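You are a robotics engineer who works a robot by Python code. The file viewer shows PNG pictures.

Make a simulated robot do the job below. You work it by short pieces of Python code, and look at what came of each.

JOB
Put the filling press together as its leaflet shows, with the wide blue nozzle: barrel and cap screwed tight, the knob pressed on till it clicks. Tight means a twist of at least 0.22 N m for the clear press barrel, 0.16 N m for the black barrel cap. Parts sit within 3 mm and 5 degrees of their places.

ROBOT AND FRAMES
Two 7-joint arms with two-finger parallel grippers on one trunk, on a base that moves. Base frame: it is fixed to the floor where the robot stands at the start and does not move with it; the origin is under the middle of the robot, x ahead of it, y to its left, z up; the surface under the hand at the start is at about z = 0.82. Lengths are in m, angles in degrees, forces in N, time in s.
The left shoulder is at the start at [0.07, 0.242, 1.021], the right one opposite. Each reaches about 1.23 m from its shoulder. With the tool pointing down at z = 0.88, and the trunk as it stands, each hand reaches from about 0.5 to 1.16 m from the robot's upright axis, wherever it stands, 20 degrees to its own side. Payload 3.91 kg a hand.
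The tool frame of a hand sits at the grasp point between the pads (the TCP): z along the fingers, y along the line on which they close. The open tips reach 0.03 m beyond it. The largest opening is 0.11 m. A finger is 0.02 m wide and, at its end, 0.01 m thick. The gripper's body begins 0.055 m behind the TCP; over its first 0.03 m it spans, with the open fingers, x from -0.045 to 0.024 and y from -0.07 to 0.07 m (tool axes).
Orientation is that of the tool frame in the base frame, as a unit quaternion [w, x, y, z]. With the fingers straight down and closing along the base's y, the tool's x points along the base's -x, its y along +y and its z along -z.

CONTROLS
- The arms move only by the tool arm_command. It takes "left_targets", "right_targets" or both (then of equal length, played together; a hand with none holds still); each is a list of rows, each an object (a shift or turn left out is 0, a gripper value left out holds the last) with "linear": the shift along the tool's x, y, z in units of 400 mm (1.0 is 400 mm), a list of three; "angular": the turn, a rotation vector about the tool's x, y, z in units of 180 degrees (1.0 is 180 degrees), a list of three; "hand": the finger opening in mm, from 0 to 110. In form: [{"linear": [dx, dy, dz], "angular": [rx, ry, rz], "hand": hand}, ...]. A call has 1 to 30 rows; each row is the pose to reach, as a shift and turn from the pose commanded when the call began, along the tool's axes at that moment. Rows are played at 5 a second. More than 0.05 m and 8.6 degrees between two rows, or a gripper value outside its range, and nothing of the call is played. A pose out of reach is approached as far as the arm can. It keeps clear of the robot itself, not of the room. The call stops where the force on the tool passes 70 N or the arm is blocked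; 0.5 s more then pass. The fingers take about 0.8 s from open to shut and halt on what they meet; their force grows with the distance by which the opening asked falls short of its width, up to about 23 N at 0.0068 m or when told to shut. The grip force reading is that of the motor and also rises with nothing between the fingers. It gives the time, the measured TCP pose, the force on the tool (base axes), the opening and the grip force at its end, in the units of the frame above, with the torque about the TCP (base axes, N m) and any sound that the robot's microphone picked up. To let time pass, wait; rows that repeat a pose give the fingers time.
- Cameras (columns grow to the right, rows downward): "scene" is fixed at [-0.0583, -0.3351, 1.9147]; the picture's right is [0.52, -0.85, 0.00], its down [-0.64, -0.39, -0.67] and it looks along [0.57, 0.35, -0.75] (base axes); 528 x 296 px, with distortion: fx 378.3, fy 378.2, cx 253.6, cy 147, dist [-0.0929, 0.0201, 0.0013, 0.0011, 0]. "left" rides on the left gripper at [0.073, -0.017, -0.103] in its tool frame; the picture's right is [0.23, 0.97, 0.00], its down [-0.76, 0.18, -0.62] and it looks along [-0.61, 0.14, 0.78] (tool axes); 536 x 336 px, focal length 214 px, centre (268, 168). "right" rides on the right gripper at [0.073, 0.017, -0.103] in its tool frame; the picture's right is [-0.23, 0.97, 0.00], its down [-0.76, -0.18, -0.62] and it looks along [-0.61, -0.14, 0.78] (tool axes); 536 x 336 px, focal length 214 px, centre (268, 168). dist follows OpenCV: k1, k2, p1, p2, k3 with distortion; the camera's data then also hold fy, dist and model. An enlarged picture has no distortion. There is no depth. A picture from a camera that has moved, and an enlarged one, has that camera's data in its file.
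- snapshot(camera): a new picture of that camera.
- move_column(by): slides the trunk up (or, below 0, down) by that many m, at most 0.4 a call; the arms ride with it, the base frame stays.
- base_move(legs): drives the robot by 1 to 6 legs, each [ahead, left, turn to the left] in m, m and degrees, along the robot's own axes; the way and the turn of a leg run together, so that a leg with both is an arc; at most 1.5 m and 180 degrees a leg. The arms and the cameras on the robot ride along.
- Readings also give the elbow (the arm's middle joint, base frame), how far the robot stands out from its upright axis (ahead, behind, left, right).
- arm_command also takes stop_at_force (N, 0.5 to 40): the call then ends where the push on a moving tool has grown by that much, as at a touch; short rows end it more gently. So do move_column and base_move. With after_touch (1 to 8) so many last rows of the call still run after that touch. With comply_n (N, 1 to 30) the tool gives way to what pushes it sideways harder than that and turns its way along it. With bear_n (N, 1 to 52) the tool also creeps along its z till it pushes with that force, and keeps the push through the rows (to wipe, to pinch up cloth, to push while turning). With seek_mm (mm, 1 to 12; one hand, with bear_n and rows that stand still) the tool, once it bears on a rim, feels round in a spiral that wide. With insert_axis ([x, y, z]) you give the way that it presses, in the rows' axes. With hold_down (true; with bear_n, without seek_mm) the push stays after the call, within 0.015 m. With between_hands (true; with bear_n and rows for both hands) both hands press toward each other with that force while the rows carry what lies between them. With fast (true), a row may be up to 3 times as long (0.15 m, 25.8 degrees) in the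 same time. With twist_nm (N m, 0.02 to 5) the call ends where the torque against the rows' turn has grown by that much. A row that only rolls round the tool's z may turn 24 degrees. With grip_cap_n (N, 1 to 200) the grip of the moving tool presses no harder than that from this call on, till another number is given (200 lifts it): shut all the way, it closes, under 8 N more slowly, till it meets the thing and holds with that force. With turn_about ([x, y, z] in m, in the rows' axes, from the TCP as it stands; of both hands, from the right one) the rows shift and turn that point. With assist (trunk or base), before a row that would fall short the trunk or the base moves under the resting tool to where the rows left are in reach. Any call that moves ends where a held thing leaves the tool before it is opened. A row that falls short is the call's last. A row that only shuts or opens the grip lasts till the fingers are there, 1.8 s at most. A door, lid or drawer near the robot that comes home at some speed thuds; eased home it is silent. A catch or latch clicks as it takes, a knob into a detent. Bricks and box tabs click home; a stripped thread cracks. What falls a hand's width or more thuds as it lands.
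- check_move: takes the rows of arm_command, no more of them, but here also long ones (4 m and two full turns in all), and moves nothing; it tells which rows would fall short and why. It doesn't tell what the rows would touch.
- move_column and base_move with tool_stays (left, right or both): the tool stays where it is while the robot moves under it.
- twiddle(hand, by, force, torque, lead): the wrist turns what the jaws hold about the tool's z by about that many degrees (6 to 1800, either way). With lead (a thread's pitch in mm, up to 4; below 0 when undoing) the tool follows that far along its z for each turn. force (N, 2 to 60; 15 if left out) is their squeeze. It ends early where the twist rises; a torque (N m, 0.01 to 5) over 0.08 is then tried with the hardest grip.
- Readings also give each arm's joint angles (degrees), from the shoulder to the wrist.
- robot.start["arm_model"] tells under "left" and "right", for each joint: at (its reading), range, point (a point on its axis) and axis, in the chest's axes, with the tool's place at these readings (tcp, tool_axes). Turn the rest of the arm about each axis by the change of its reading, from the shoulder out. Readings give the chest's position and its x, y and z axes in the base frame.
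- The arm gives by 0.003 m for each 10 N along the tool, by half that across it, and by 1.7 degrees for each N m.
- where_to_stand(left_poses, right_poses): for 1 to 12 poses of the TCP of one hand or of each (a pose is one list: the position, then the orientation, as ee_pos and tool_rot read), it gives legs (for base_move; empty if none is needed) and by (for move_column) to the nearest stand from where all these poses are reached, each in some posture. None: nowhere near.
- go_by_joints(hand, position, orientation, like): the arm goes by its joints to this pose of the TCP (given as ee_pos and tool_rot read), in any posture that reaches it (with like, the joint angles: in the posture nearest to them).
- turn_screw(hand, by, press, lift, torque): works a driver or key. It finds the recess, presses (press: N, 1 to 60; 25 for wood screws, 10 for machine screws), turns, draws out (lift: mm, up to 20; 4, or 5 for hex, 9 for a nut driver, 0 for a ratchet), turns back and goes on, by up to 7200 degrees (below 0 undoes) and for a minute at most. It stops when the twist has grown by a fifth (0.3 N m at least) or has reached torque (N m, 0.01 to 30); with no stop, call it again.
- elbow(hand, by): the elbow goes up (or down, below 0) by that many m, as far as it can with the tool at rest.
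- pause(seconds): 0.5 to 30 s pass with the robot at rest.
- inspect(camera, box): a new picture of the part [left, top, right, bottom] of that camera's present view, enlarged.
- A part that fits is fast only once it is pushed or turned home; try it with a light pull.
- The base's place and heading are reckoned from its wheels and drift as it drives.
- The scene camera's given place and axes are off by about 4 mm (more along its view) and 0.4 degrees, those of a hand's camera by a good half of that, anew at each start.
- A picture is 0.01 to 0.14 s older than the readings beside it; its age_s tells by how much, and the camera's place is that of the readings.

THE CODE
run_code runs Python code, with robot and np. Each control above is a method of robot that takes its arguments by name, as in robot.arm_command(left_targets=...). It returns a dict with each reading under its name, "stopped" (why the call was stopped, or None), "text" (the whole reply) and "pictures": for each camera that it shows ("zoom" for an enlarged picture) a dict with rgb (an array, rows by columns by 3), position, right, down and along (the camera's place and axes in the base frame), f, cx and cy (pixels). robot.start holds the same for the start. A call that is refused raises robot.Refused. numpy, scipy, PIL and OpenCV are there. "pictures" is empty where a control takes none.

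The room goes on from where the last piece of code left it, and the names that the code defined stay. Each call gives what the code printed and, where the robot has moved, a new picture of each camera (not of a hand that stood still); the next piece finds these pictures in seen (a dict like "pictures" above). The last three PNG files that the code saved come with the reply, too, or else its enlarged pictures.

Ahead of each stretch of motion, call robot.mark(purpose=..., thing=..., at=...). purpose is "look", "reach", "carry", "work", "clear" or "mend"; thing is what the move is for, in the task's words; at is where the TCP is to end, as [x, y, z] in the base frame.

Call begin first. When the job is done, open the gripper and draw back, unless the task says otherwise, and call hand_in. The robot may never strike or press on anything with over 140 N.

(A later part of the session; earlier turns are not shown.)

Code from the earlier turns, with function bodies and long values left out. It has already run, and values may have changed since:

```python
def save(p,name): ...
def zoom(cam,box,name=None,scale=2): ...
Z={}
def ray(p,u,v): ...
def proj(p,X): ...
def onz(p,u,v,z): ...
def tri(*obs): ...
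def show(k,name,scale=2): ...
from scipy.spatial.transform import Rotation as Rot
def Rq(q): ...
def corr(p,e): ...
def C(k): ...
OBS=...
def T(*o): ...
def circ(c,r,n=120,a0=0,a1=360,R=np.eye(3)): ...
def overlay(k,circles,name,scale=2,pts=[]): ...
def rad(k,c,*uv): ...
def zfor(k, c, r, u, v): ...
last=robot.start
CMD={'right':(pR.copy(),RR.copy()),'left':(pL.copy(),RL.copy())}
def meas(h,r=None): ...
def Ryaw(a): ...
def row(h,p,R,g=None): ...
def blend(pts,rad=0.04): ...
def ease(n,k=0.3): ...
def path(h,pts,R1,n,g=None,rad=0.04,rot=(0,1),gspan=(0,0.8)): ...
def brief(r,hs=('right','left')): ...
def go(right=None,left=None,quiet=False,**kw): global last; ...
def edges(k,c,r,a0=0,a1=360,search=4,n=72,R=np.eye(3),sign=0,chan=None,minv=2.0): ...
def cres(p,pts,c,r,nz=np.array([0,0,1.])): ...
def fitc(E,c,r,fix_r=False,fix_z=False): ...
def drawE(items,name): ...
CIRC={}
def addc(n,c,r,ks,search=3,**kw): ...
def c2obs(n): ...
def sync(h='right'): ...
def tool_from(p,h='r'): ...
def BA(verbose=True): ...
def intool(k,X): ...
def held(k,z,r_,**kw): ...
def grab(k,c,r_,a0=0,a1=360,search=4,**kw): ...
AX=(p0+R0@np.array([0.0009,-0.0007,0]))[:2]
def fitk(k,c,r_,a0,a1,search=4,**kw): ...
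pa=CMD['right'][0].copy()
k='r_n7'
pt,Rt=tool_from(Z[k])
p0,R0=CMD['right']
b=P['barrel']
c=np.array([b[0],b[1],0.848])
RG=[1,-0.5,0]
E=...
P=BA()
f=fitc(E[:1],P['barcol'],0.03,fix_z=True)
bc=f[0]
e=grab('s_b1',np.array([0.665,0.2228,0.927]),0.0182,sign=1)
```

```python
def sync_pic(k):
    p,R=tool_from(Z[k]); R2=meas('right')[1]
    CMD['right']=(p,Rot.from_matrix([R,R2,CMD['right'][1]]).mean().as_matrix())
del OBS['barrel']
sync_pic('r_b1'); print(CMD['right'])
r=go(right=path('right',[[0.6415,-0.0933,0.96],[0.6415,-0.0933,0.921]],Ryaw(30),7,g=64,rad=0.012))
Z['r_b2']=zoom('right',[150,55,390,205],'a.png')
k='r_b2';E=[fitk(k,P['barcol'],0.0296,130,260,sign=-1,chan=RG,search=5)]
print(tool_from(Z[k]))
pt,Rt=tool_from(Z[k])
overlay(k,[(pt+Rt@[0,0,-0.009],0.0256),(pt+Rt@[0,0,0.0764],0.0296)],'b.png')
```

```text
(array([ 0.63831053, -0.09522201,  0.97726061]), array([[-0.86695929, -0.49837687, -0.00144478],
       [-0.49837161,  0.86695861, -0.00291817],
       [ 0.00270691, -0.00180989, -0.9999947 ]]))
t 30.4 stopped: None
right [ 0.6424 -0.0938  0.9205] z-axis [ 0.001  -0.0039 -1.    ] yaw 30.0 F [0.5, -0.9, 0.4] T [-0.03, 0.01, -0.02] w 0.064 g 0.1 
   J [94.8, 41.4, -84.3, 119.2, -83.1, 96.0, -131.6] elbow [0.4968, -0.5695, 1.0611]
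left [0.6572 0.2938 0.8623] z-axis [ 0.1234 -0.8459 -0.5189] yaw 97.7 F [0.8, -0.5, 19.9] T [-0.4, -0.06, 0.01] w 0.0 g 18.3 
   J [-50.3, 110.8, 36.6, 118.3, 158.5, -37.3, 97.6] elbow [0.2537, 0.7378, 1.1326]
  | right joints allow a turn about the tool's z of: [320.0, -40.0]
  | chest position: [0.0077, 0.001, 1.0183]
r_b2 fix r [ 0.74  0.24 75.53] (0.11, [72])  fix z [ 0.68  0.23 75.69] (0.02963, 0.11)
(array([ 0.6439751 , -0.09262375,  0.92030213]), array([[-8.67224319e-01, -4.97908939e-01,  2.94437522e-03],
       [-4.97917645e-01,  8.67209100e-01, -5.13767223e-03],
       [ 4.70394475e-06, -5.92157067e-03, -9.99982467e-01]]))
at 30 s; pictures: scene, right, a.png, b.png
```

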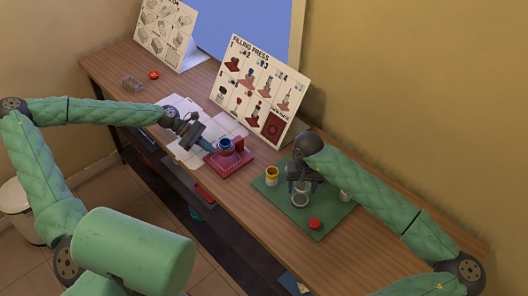

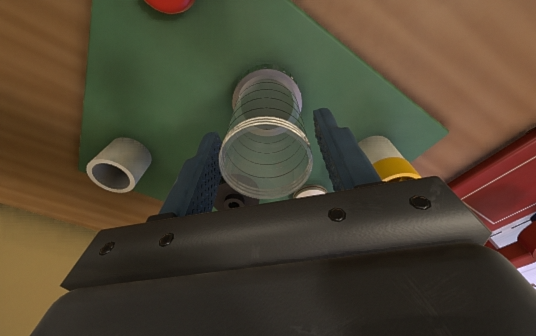

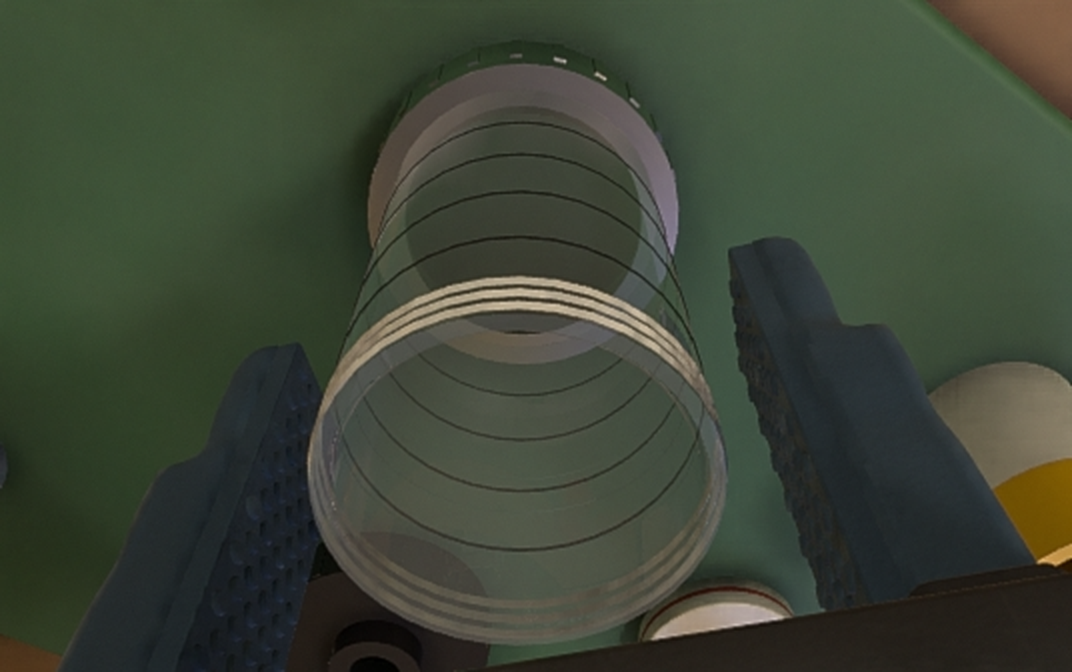

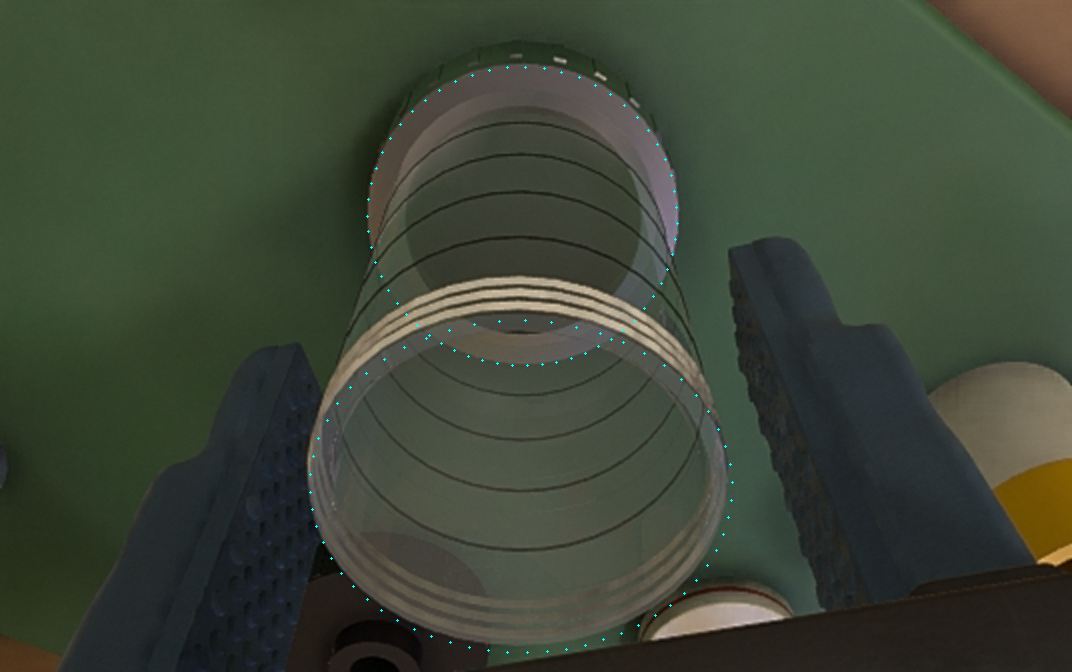

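```python
CMD['right']=(np.array([0.6426,-0.0934,0.9204]),Rot.from_rotvec([-0.002,0,0]).as_matrix()@CMD['right'][1])
p0,R0=CMD['right']
r=go(right=[row('right',p0+R0@[0.0007,0,0],R0,0)]*2)
Z['r_b3']=zoom('right',[150,55,390,205])
k='r_b3';E=[fitk(k,P['barcol'],0.0296,130,260,sign=-1,chan=RG,search=5)]
if 0.046<r['right_width']<0.054:
    robot.mark(purpose="carry",thing="clear press barrel",at=[0.6648,0.2225,1.0])
    p0,R0=CMD['right']
    rows=path('right',[[*p0[:2],1.06],[*AX,1.06],[*AX,1.033]],Ryaw(68),18,rad=[0.06,0.027],rot=(0.1,0.9))
    ck=robot.check_move(right_targets=rows)['text'];print(ck)
    if 'every row' in ck:
        r=go(right=rows)
        Z['r_b4']=zoom('right',[170,20,370,145],'a.png')
        Z['r_b4h']=zoom('right',[150,55,390,205],'c.png')
        Z['s_b4']=zoom('scene',[190,110,270,170],'b.png')
        k='r_b4h';pt,Rt=tool_from(Z[k]);print(pt,Rt[:,2]);E=[fitk(k,pt+Rt@[0,0,0.0757],0.0296,170,300,sign=0,search=4)]
```

```text
t 31.6 stopped: None
right [ 0.6423 -0.0939  0.921 ] z-axis [ 0.0024 -0.0014 -1.    ] yaw 29.8 F [0.1, 0.1, -0.7] T [-0.05, 0.01, 0.02] w 0.0506 g 23.0 
   J [94.7, 41.5, -84.2, 119.2, -83.0, 95.9, -131.6] elbow [0.4986, -0.5732, 1.0582]
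left [0.6572 0.2938 0.8623] z-axis [ 0.1234 -0.8459 -0.5189] yaw 97.7 F [-0.2, 0.2, 19.4] T [-0.42, -0.07, 0.01] w 0.0 g 18.2 
   J [-50.3, 110.8, 36.6, 118.3, 158.6, -37.3, 97.6] elbow [0.2537, 0.7378, 1.1326]
  | right joints allow a turn about the tool's z of: [320.0, -40.0]
  | chest position: [0.0076, 0.001, 1.0183]
r_b3 fix r [ 0.88  0.17 75.27] (0.1, [72])  fix z [ 1.07  0.21 74.8 ] (0.02952, 0.1)
every row is in reach
t 35.7 stopped: None
right [0.6642 0.2243 1.034 ] z-axis [ 0.  0. -1.] yaw 68.1 F [-0.6, -0.6, -0.2] T [-0.04, 0.01, 0.0] w 0.0506 g 22.7 
   J [101.3, 6.7, -80.3, 92.5, -78.6, 100.1, -160.2] elbow [0.6001, -0.2652, 1.131]
left [0.6574 0.2939 0.8623] z-axis [ 0.1234 -0.8459 -0.5189] yaw 97.7 F [-0.6, 0.2, 20.1] T [-0.44, -0.07, 0.02] w 0.0 g 17.9 
   J [-50.3, 111.0, 36.5, 118.5, 158.4, -36.9, 97.7] elbow [0.2531, 0.7422, 1.136]
  | right joints allow a turn about the tool's z of: [360.0, -10.0]
  | chest position: [0.0088, 0.0043, 1.0215]
[0.66444695 0.22512137 1.03371927] [-2.39462249e-04  4.83062145e-04 -9.99999855e-01]
r_b4h fix r [ 0.87  0.19 75.43] (0.11, [67])  fix z [ 0.77  0.16 75.7 ] (0.02965, 0.11)
at 36 s; pictures: scene, right, a.png, c.png, b.png
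```

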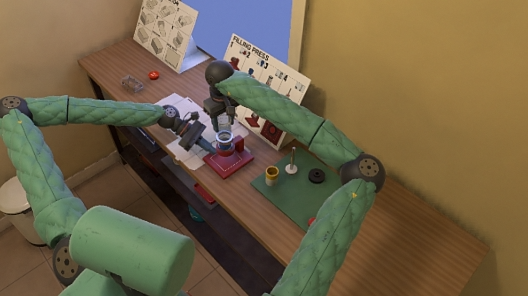

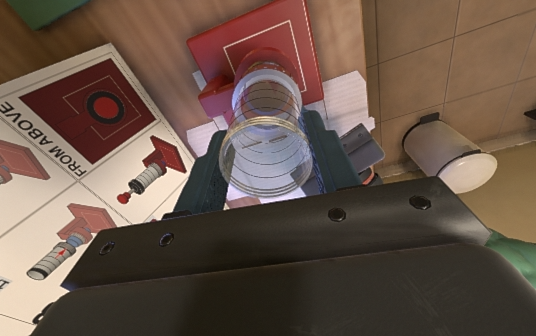

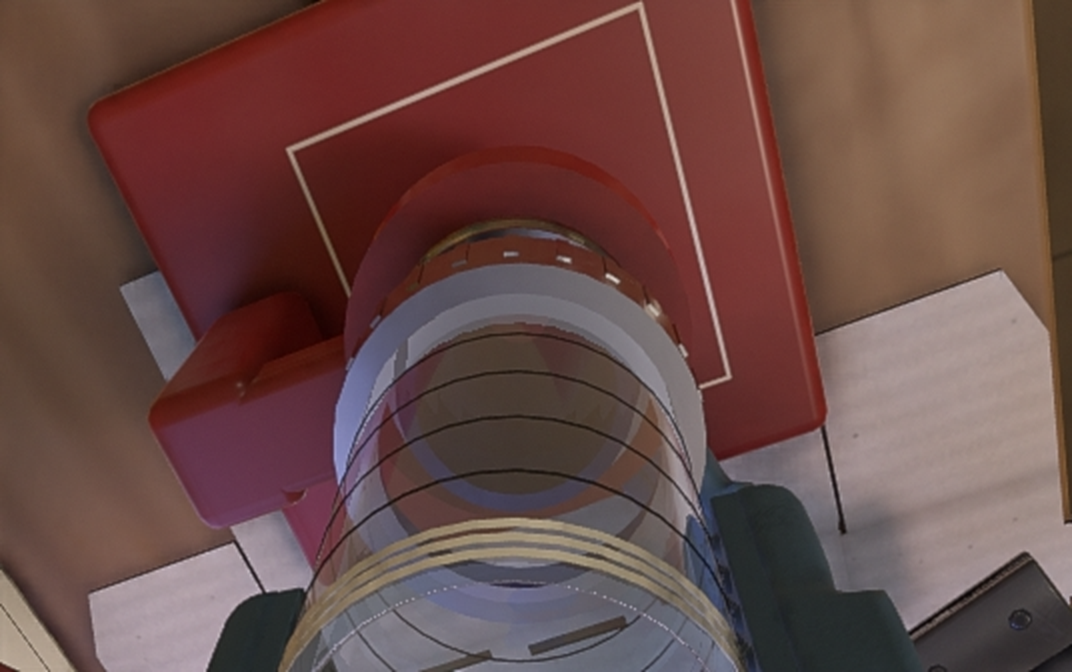

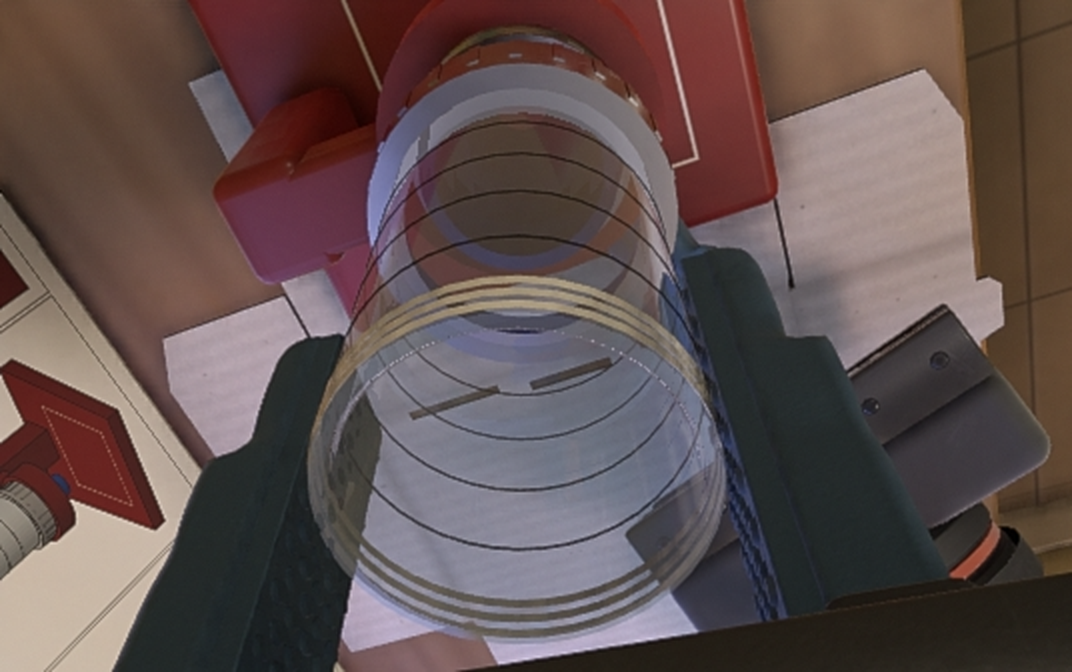

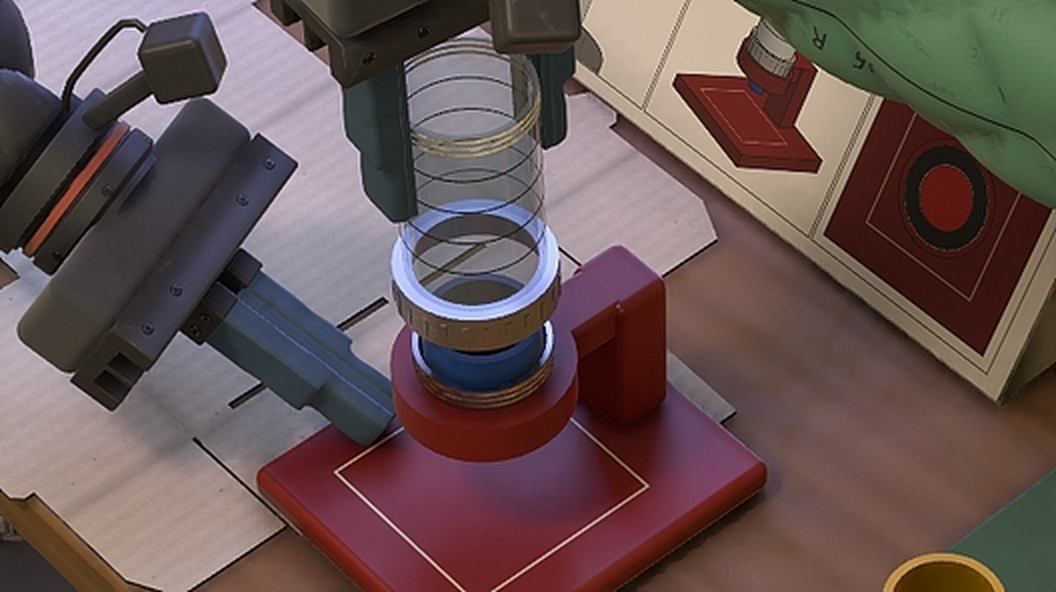

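```python
ring=P['ring']
k='r_b4'
E=[fitk(k,ring-[0,0,0.011],0.0339,185,315,sign=0,search=5)]
def sqoff(k,obs):
    D=[]
    for n,u,v in obs: D.append(onz(C(k),u/2,v/2,P[n][2])-P[n])
    print('square offsets',np.round(np.array(D)*1000,1)); X=ring+np.mean(D,0); print('ring in tool',np.round(intool(k,X)*1000,2))
sqoff(k,[('sq4',289,150),('sq1',641,5),('sq2',729,379)])
k='s_b4'; c=np.array([0.6645,0.2235,1.0338-0.0755])
E.append(fitk(k,c,0.0296,0,360,sign=-1,search=4))
E.append(fitk(k,ring-[0,0,0.011],0.0339,130,300,sign=0,search=4))
drawE(E,'a.png')
```

```text
r_b4 fix r [ 6.0000e-02 -3.2000e-01  1.4698e+02] (0.1, [66])  fix z [  5.21   0.97 129.06] (0.03145, 0.1)
square offsets [[ 0.1  2.6  0. ]
 [-0.6  2.3  0. ]
 [-0.3  3.   0. ]]
ring in tool [ 6.0000e-02 -1.3000e-01  1.1806e+02]
s_b4 (array([0.66757, 0.22518, 0.95372]), 0.0296, 0.1, [71]) (array([0.66411, 0.2225 , 0.9583 ]), 0.02946, 0.1, [71])
s_b4 (array([0.6618 , 0.22025, 0.90867]), 0.0339, 0.11, [69]) (array([0.66467, 0.22246, 0.90466]), 0.03404, 0.11, [69])
at 36 s; pictures: a.png
```

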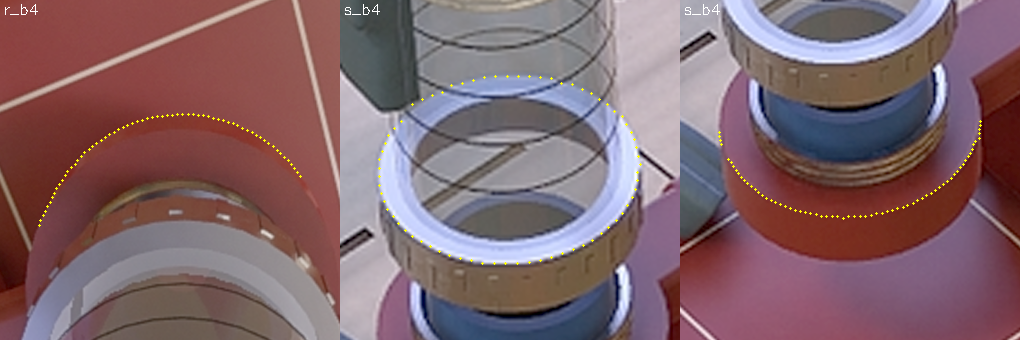

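```python
R0=Ryaw(68); OFFB=np.array([0.00085,0.00018,0])
CMD['right']=(np.array([*ring[:2],1.0338])-R0@[0.00006,-0.0002,0],R0)
xy=(ring-R0@OFFB)[:2]
r=go(right=path('right',[[*xy,1.027],[*xy,1.012]],R0,4,rad=0.005),quiet=True)
pa=CMD['right'][0].copy()
r=go(right=[row('right',pa-[0,0,0.002*(i+1)],R0) for i in range(11)],stop_at_force=6)
Z['r_b5']=zoom('right',[170,20,370,145],'a.png')
Z['s_b5']=zoom('scene',[190,110,270,170],'b.png')
Z['l_b5']=zoom('left',[170,0,370,125],'c.png')
k='r_b5';pt,Rt=tool_from(Z[k]);print(pt,Rt[:,2]);E=[fitk(k,pt+Rt@[0,0,0.0755],0.0296,170,300,sign=0,search=4),fitk(k,np.array([*pt[:2],0.8868]),0.0339,200,300,sign=0,search=5)]
```

```text
t 38.2 stopped: stopped in row 5 (right hand): the force on the tool changed by as much as was asked; the commanded pose now lies on the row's line, as far along as the tool got
right [0.6641 0.2233 1.0063] z-axis [-0.      0.0072 -1.    ] yaw 68.1 F [-4.0, -4.2, -1.7] T [0.26, -0.04, -0.02] w 0.0506 g 22.6 
   J [99.6, 7.0, -81.3, 93.6, -80.2, 98.6, -160.0] elbow [0.6019, -0.2699, 1.1165]
left [0.6572 0.2936 0.8623] z-axis [ 0.1234 -0.8459 -0.5189] yaw 97.7 F [0.3, 0.5, 20.9] T [-0.41, -0.05, 0.0] w 0.0 g 18.3 
   J [-50.3, 111.0, 36.5, 118.5, 158.5, -36.9, 97.7] elbow [0.2533, 0.739, 1.1351]
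  | right joints allow a turn about the tool's z of: [360.0, -10.0]
  | chest position: [0.0083, 0.0038, 1.0215]
  | stopped in row 5 (right hand): the force on the tool changed by as much as was asked; the commanded pose now lies on the row's line, as far along as the tool got
[0.66559443 0.22340014 1.00446797] [ 0.00101479  0.00526709 -0.99998561]
r_b5 fix r [ 0.51 -0.17 76.15] (0.11, [67])  fix z [ 0.77 -0.11 75.49] (0.02949, 0.11)
r_b5 fix r [  0.37  -0.15 119.37] (0.11, [72])  fix z [ 9.1000e-01 -1.0000e-02  1.1766e+02] (0.03364, 0.11)
at 38 s; pictures: scene, right, a.png, b.png, c.png
```

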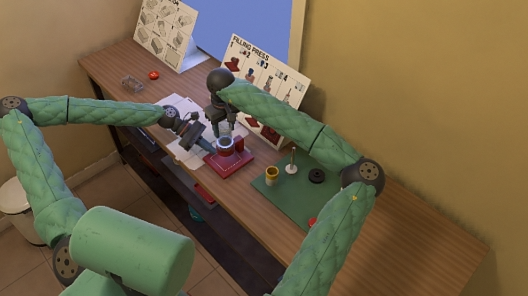

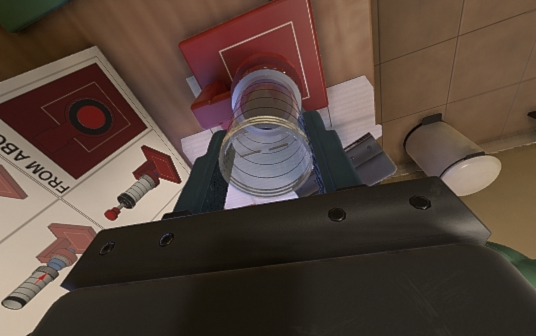

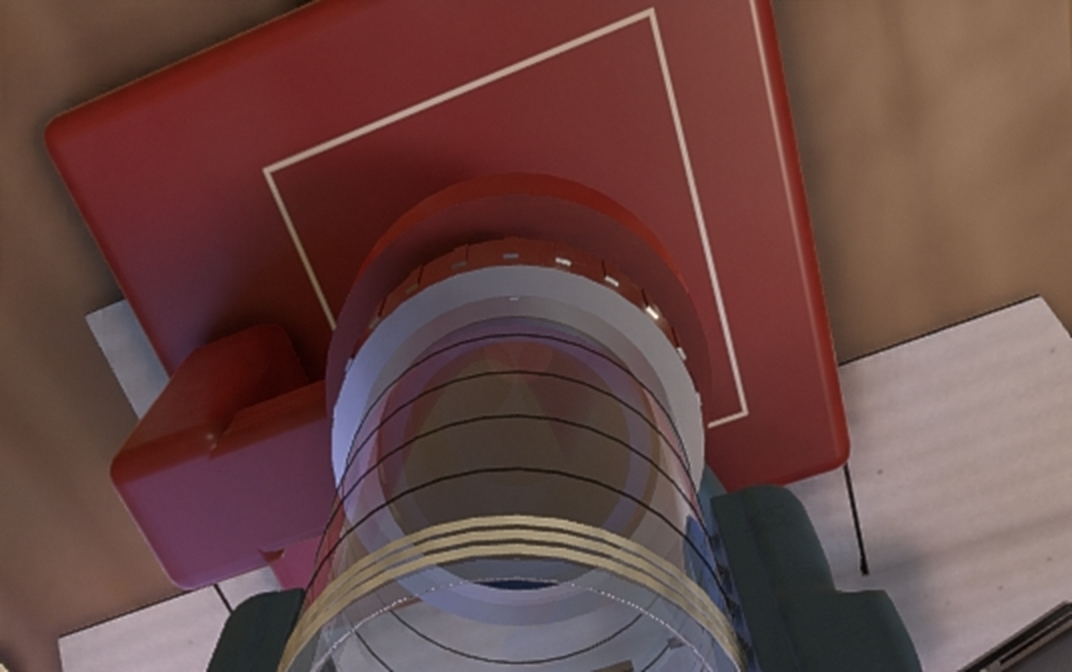

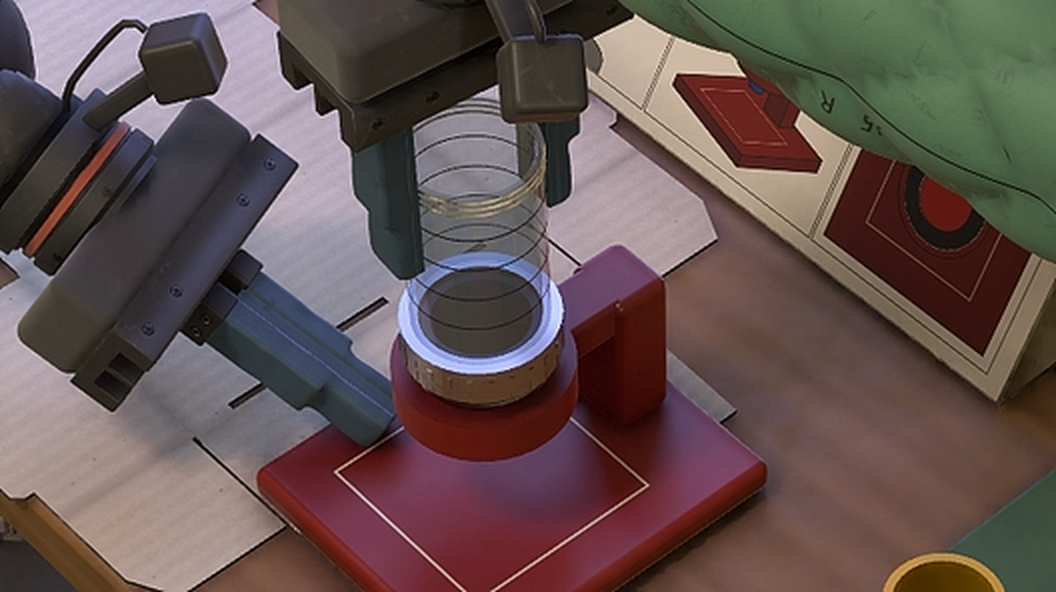

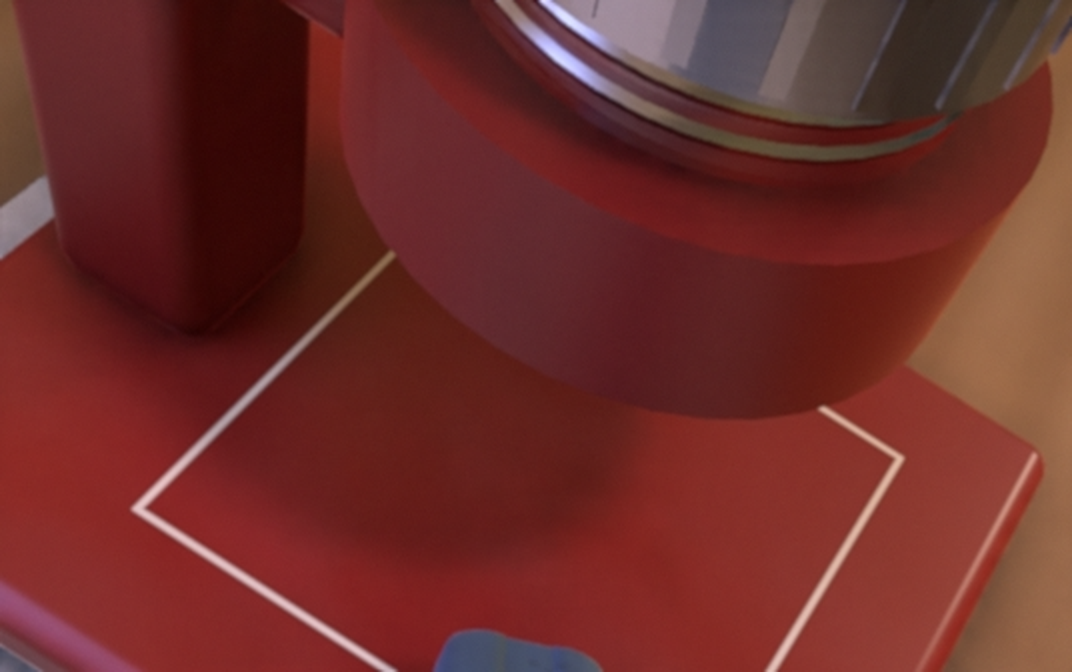

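```python
robot.mark(purpose="work",thing="screw the clear press barrel onto the stand",at=[0.6645,0.2225,1.0])
def turn_rows(total,n,shift=np.zeros(3),dz=0):
    return [{'linear':[float(x) for x in (np.array(shift)+[0,0,dz*(i+1)/n])/0.4],'angular':[0,0,total*(i+1)/n/180]} for i in range(n)]
sh=Ryaw(68).T@np.array([-0.0005,-0.0005,0])
r=go(right=turn_rows(140,14,sh),bear_n=4,twist_nm=0.2,grip_cap_n=10,turn_about=[0.0007,0,0])
Z['r_b6']=zoom('right',[170,20,370,145],'a.png')
Z['s_b6']=zoom('scene',[190,110,270,170],'b.png')
Z['l_b6']=zoom('left',[170,0,370,125],'c.png')
print(tool_from(Z['r_b6'])[0])
```

```text
t 41.4 stopped: None
right [0.6653 0.22   1.0044] z-axis [ 0.004   0.0021 -1.    ] yaw -71.9 F [-2.7, -7.4, 3.1] T [-0.01, 0.03, 0.07] w 0.0506 g 9.2 
   J [105.8, 7.7, -88.6, 93.8, -74.7, 92.1, -21.5] elbow [0.5888, -0.2762, 1.1659]
left [0.6572 0.2939 0.8622] z-axis [ 0.1234 -0.8459 -0.5189] yaw 97.7 F [0.2, 0.7, 18.9] T [-0.41, -0.06, 0.01] w 0.0 g 18.4 
   J [-50.4, 110.9, 36.5, 118.4, 158.5, -37.0, 97.6] elbow [0.2524, 0.7395, 1.1307]
  | right joints allow a turn about the tool's z of: [230.0, -150.0]
  | chest position: [0.0063, 0.0032, 1.0205]
[0.66553    0.2214065  1.00366524]
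at 41 s; pictures: scene, right, a.png, b.png, c.png
```

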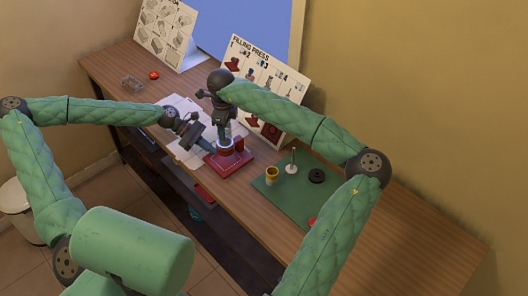

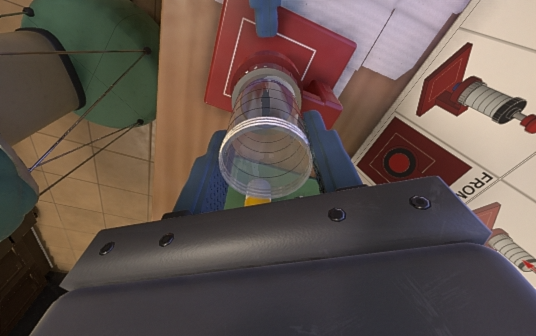

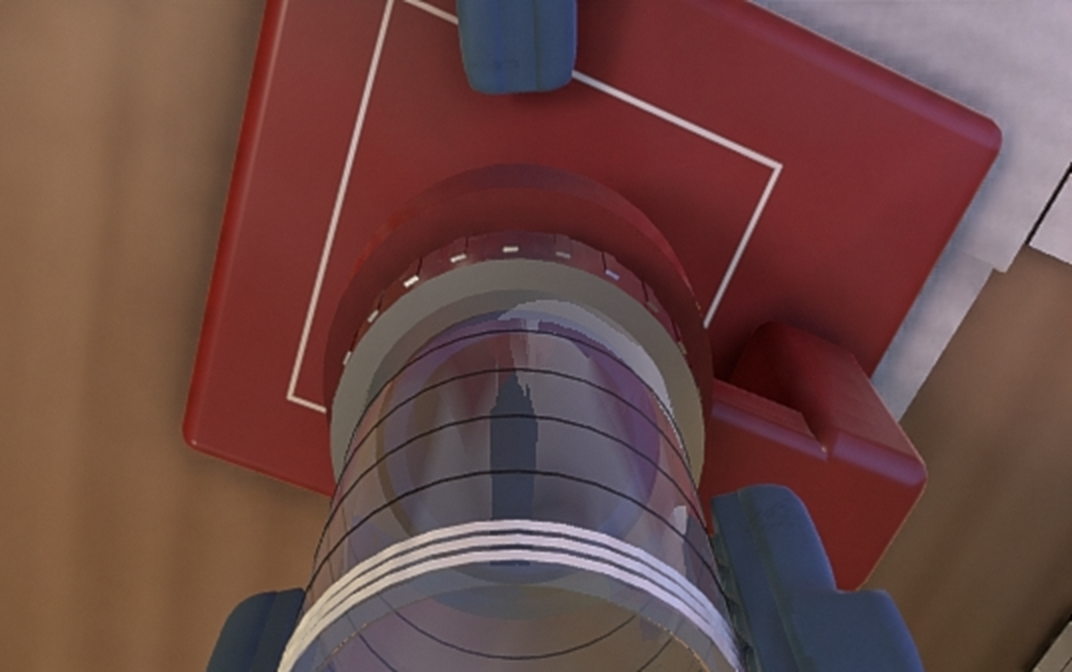

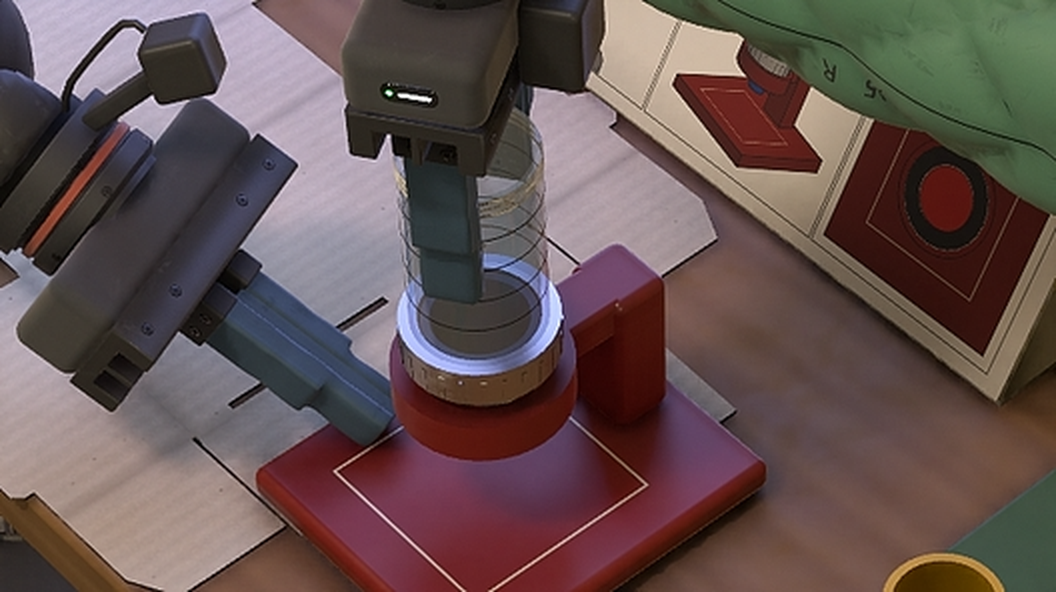

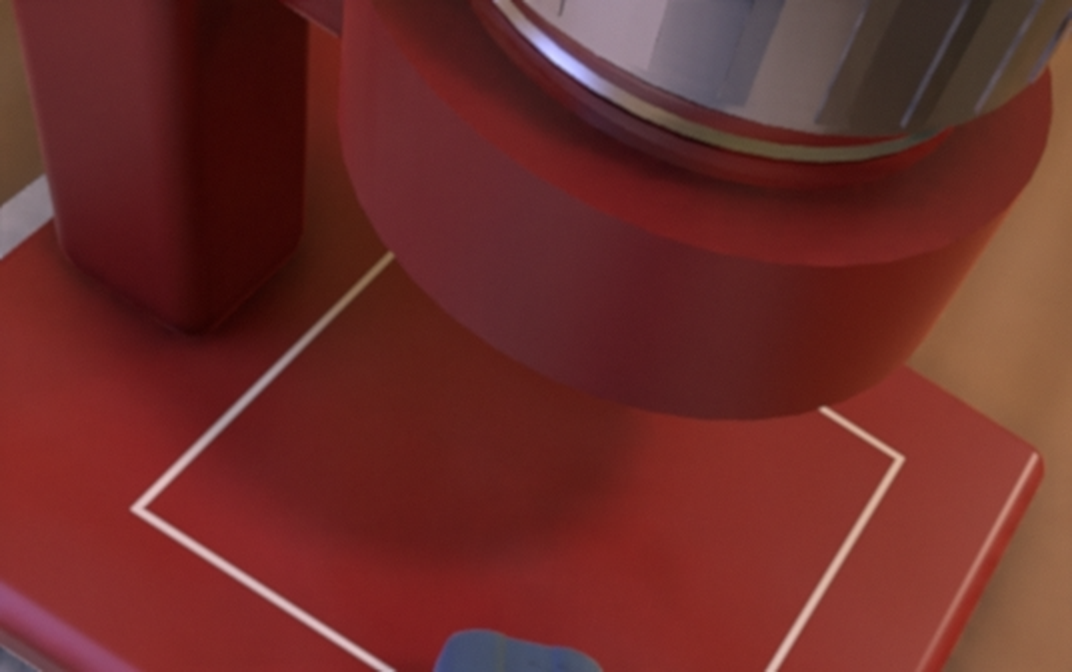

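```python
def relief(gain=0.00015):
    F=np.array(last['right_ft_force']);F[2]=0; return meas('right')[1].T@(F*gain)
r=go(right=turn_rows(185,19,relief()),bear_n=4,twist_nm=0.18,turn_about=[0.0007,0,0])
Z['r_b7']=zoom('right',[170,20,370,145],'a.png')
Z['s_b7']=zoom('scene',[190,110,270,170],'b.png')
Z['l_b7']=zoom('left',[170,0,370,125],'c.png')
print(tool_from(Z['r_b7'])[0])
```

```text
t 45.6 stopped: None
right [0.6644 0.2225 1.0014] z-axis [ 0.0062  0.0078 -0.9999] yaw 103.1 F [-1.5, 1.4, 3.5] T [0.06, 0.01, 0.01] w 0.0504 g 10.2 
   J [121.0, 5.8, -106.1, 93.9, -59.8, 76.4, 157.3] elbow [0.5401, -0.2605, 1.2919]
left [0.6572 0.294  0.8623] z-axis [ 0.1216 -0.8471 -0.5173] yaw 97.7 F [-0.7, -0.3, 20.0] T [-0.43, -0.04, 0.01] w 0.0 g 18.7 
   J [-50.4, 111.0, 36.6, 118.4, 158.5, -36.9, 97.6] elbow [0.2552, 0.74, 1.1341]
  | right joints allow a turn about the tool's z of: [40.0, -330.0]
  | chest position: [0.0069, 0.0039, 1.0195]
[0.66397115 0.22425029 1.00113997]
at 46 s; pictures: scene, right, a.png, b.png, c.png
```

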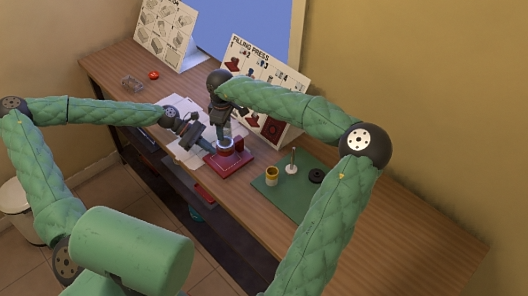

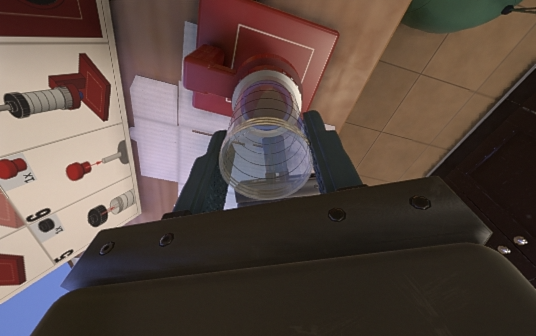

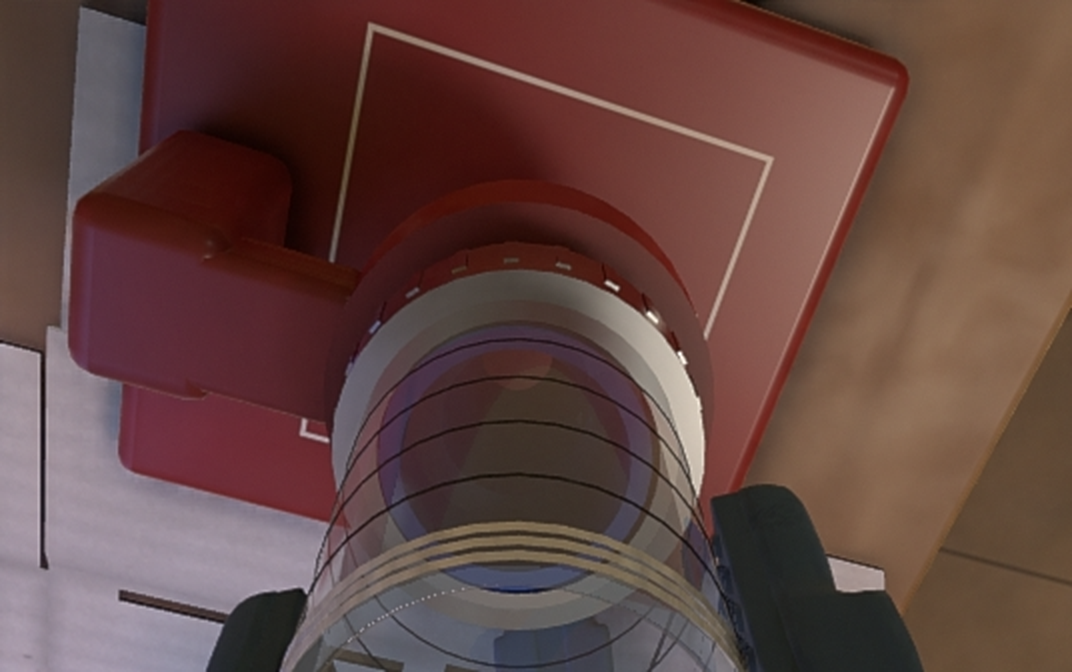

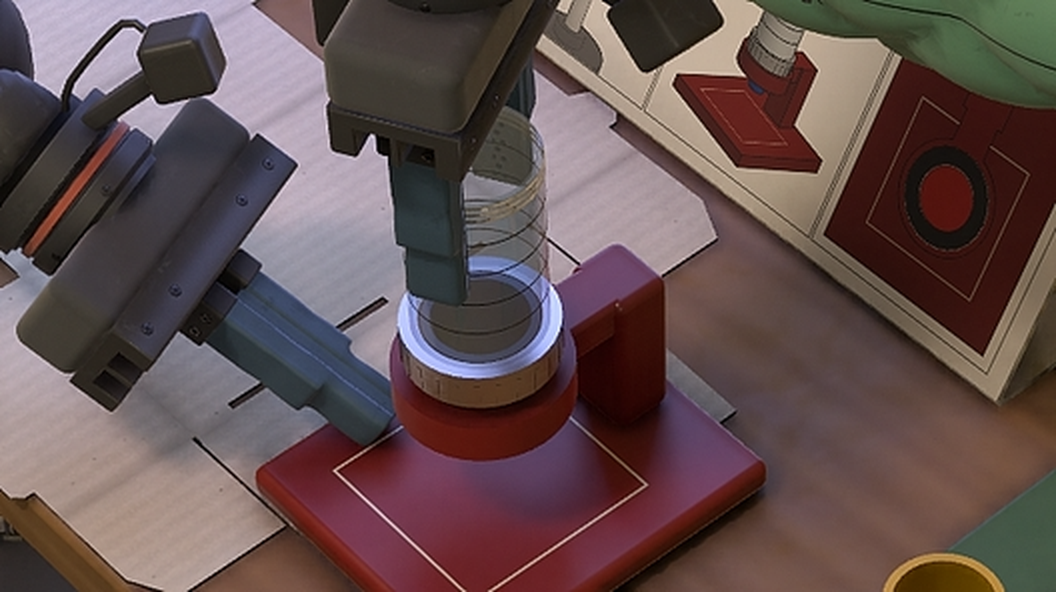

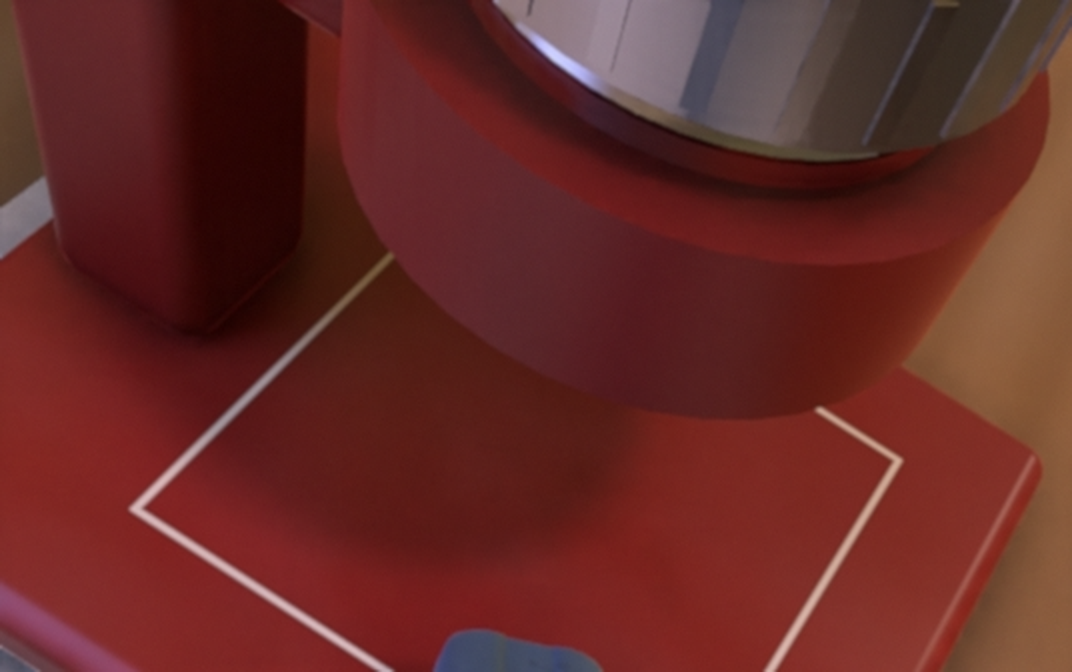

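```python
def regrip(back,openw,shift=np.zeros(3)):
    n=int(np.ceil(back/23))
    rows=[{'hand':openw}]+[{'linear':[float(x) for x in np.array(shift)*(i+1)/n/0.4],'angular':[0,0,-back*(i+1)/n/180]} for i in range(n)]
    return go(right=rows)
r=regrip(300,62,[0.0002,0,-0.0008])
Z['r_b8']=zoom('right',[150,55,390,205])
k='r_b8';pt,Rt=tool_from(Z[k]);print(pt,Rt[:,2]);E=[fitk(k,pt+Rt@[0,0,0.0755],0.0296,150,280,sign=0,search=5)]
if not r['stopped']:
    r=go(right=[{'hand':0}])
    r=go(right=turn_rows(290,29,relief()),bear_n=4,twist_nm=0.15)
Z['r_b9']=zoom('right',[170,20,370,145],'a.png')
Z['s_b9']=zoom('scene',[190,110,270,170],'b.png')
Z['l_b9']=zoom('left',[170,0,370,125],'c.png')
print(tool_from(Z['r_b9'])[0])
```

```text
t 49.7 stopped: None
right [0.6642 0.2242 1.0008] z-axis [ 7.0e-04 -1.9e-03 -1.0e+00] yaw 43.0 F [0.5, -0.6, -0.5] T [0.0, -0.01, 0.03] w 0.0625 g 0.1 
   J [99.2, 6.9, -81.2, 93.7, -80.6, 99.0, -134.8] elbow [0.6021, -0.2712, 1.1111]
left [0.6574 0.2939 0.8623] z-axis [ 0.1216 -0.8471 -0.5173] yaw 97.7 F [-0.7, 0.5, 19.6] T [-0.42, -0.06, 0.01] w 0.0 g 18.1 
   J [-50.2, 111.0, 36.5, 118.5, 158.4, -36.9, 97.8] elbow [0.2524, 0.7396, 1.134]
  | right joints allow a turn about the tool's z of: [340.0, -30.0]
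  | chest position: [0.008, 0.0035, 1.0183]
[0.66458292 0.22428322 1.00120269] [-1.43751738e-04 -2.36432166e-03 -9.99997195e-01]
r_b8 fix r [-0.4  -0.58 74.66] (0.11, [69])  fix z [-0.74 -0.67 75.5 ] (0.02974, 0.11)
t 50.8 stopped: None
right [0.6646 0.2231 1.0019] z-axis [ 1.9e-03  7.0e-04 -1.0e+00] yaw 43.1 F [2.2, 1.4, 0.2] T [0.06, 0.05, 0.03] w 0.0509 g 8.2 
   J [99.2, 7.1, -81.1, 93.8, -80.7, 98.9, -135.0] elbow [0.6027, -0.271, 1.1105]
left [0.6574 0.2939 0.8623] z-axis [ 0.1234 -0.8459 -0.5189] yaw 97.7 F [-0.7, -0.6, 19.0] T [-0.43, -0.08, 0.0] w 0.0 g 18.3 
   J [-50.1, 111.0, 36.5, 118.5, 158.4, -37.0, 97.8] elbow [0.2544, 0.741, 1.1321]
  | right joints allow a turn about the tool's z of: [340.0, -30.0]
  | chest position: [0.0082, 0.0033, 1.0183]
t 57.1 stopped: None
right [0.6641 0.2237 0.9992] z-axis [ 0.0072  0.     -1.    ] yaw 113.0 F [0.3, -3.4, 4.3] T [0.04, 0.01, 0.05] w 0.0506 g 8.5 
   J [116.7, 6.6, -101.4, 93.9, -64.5, 80.7, 149.6] elbow [0.5606, -0.2682, 1.2555]
left [0.6573 0.2938 0.8622] z-axis [ 0.1234 -0.8459 -0.5189] yaw 97.7 F [-0.1, 0.2, 19.7] T [-0.39, -0.03, 0.03] w 0.0 g 18.4 
   J [-50.3, 111.0, 36.5, 118.4, 158.5, -37.0, 97.7] elbow [0.2515, 0.7391, 1.1334]
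  | right joints allow a turn about the tool's z of: [50.0, -320.0]
  | chest position: [0.0081, 0.0045, 1.0183]
[0.66518414 0.22368618 0.99812987]
at 57 s; pictures: scene, right, a.png, b.png, c.png
```

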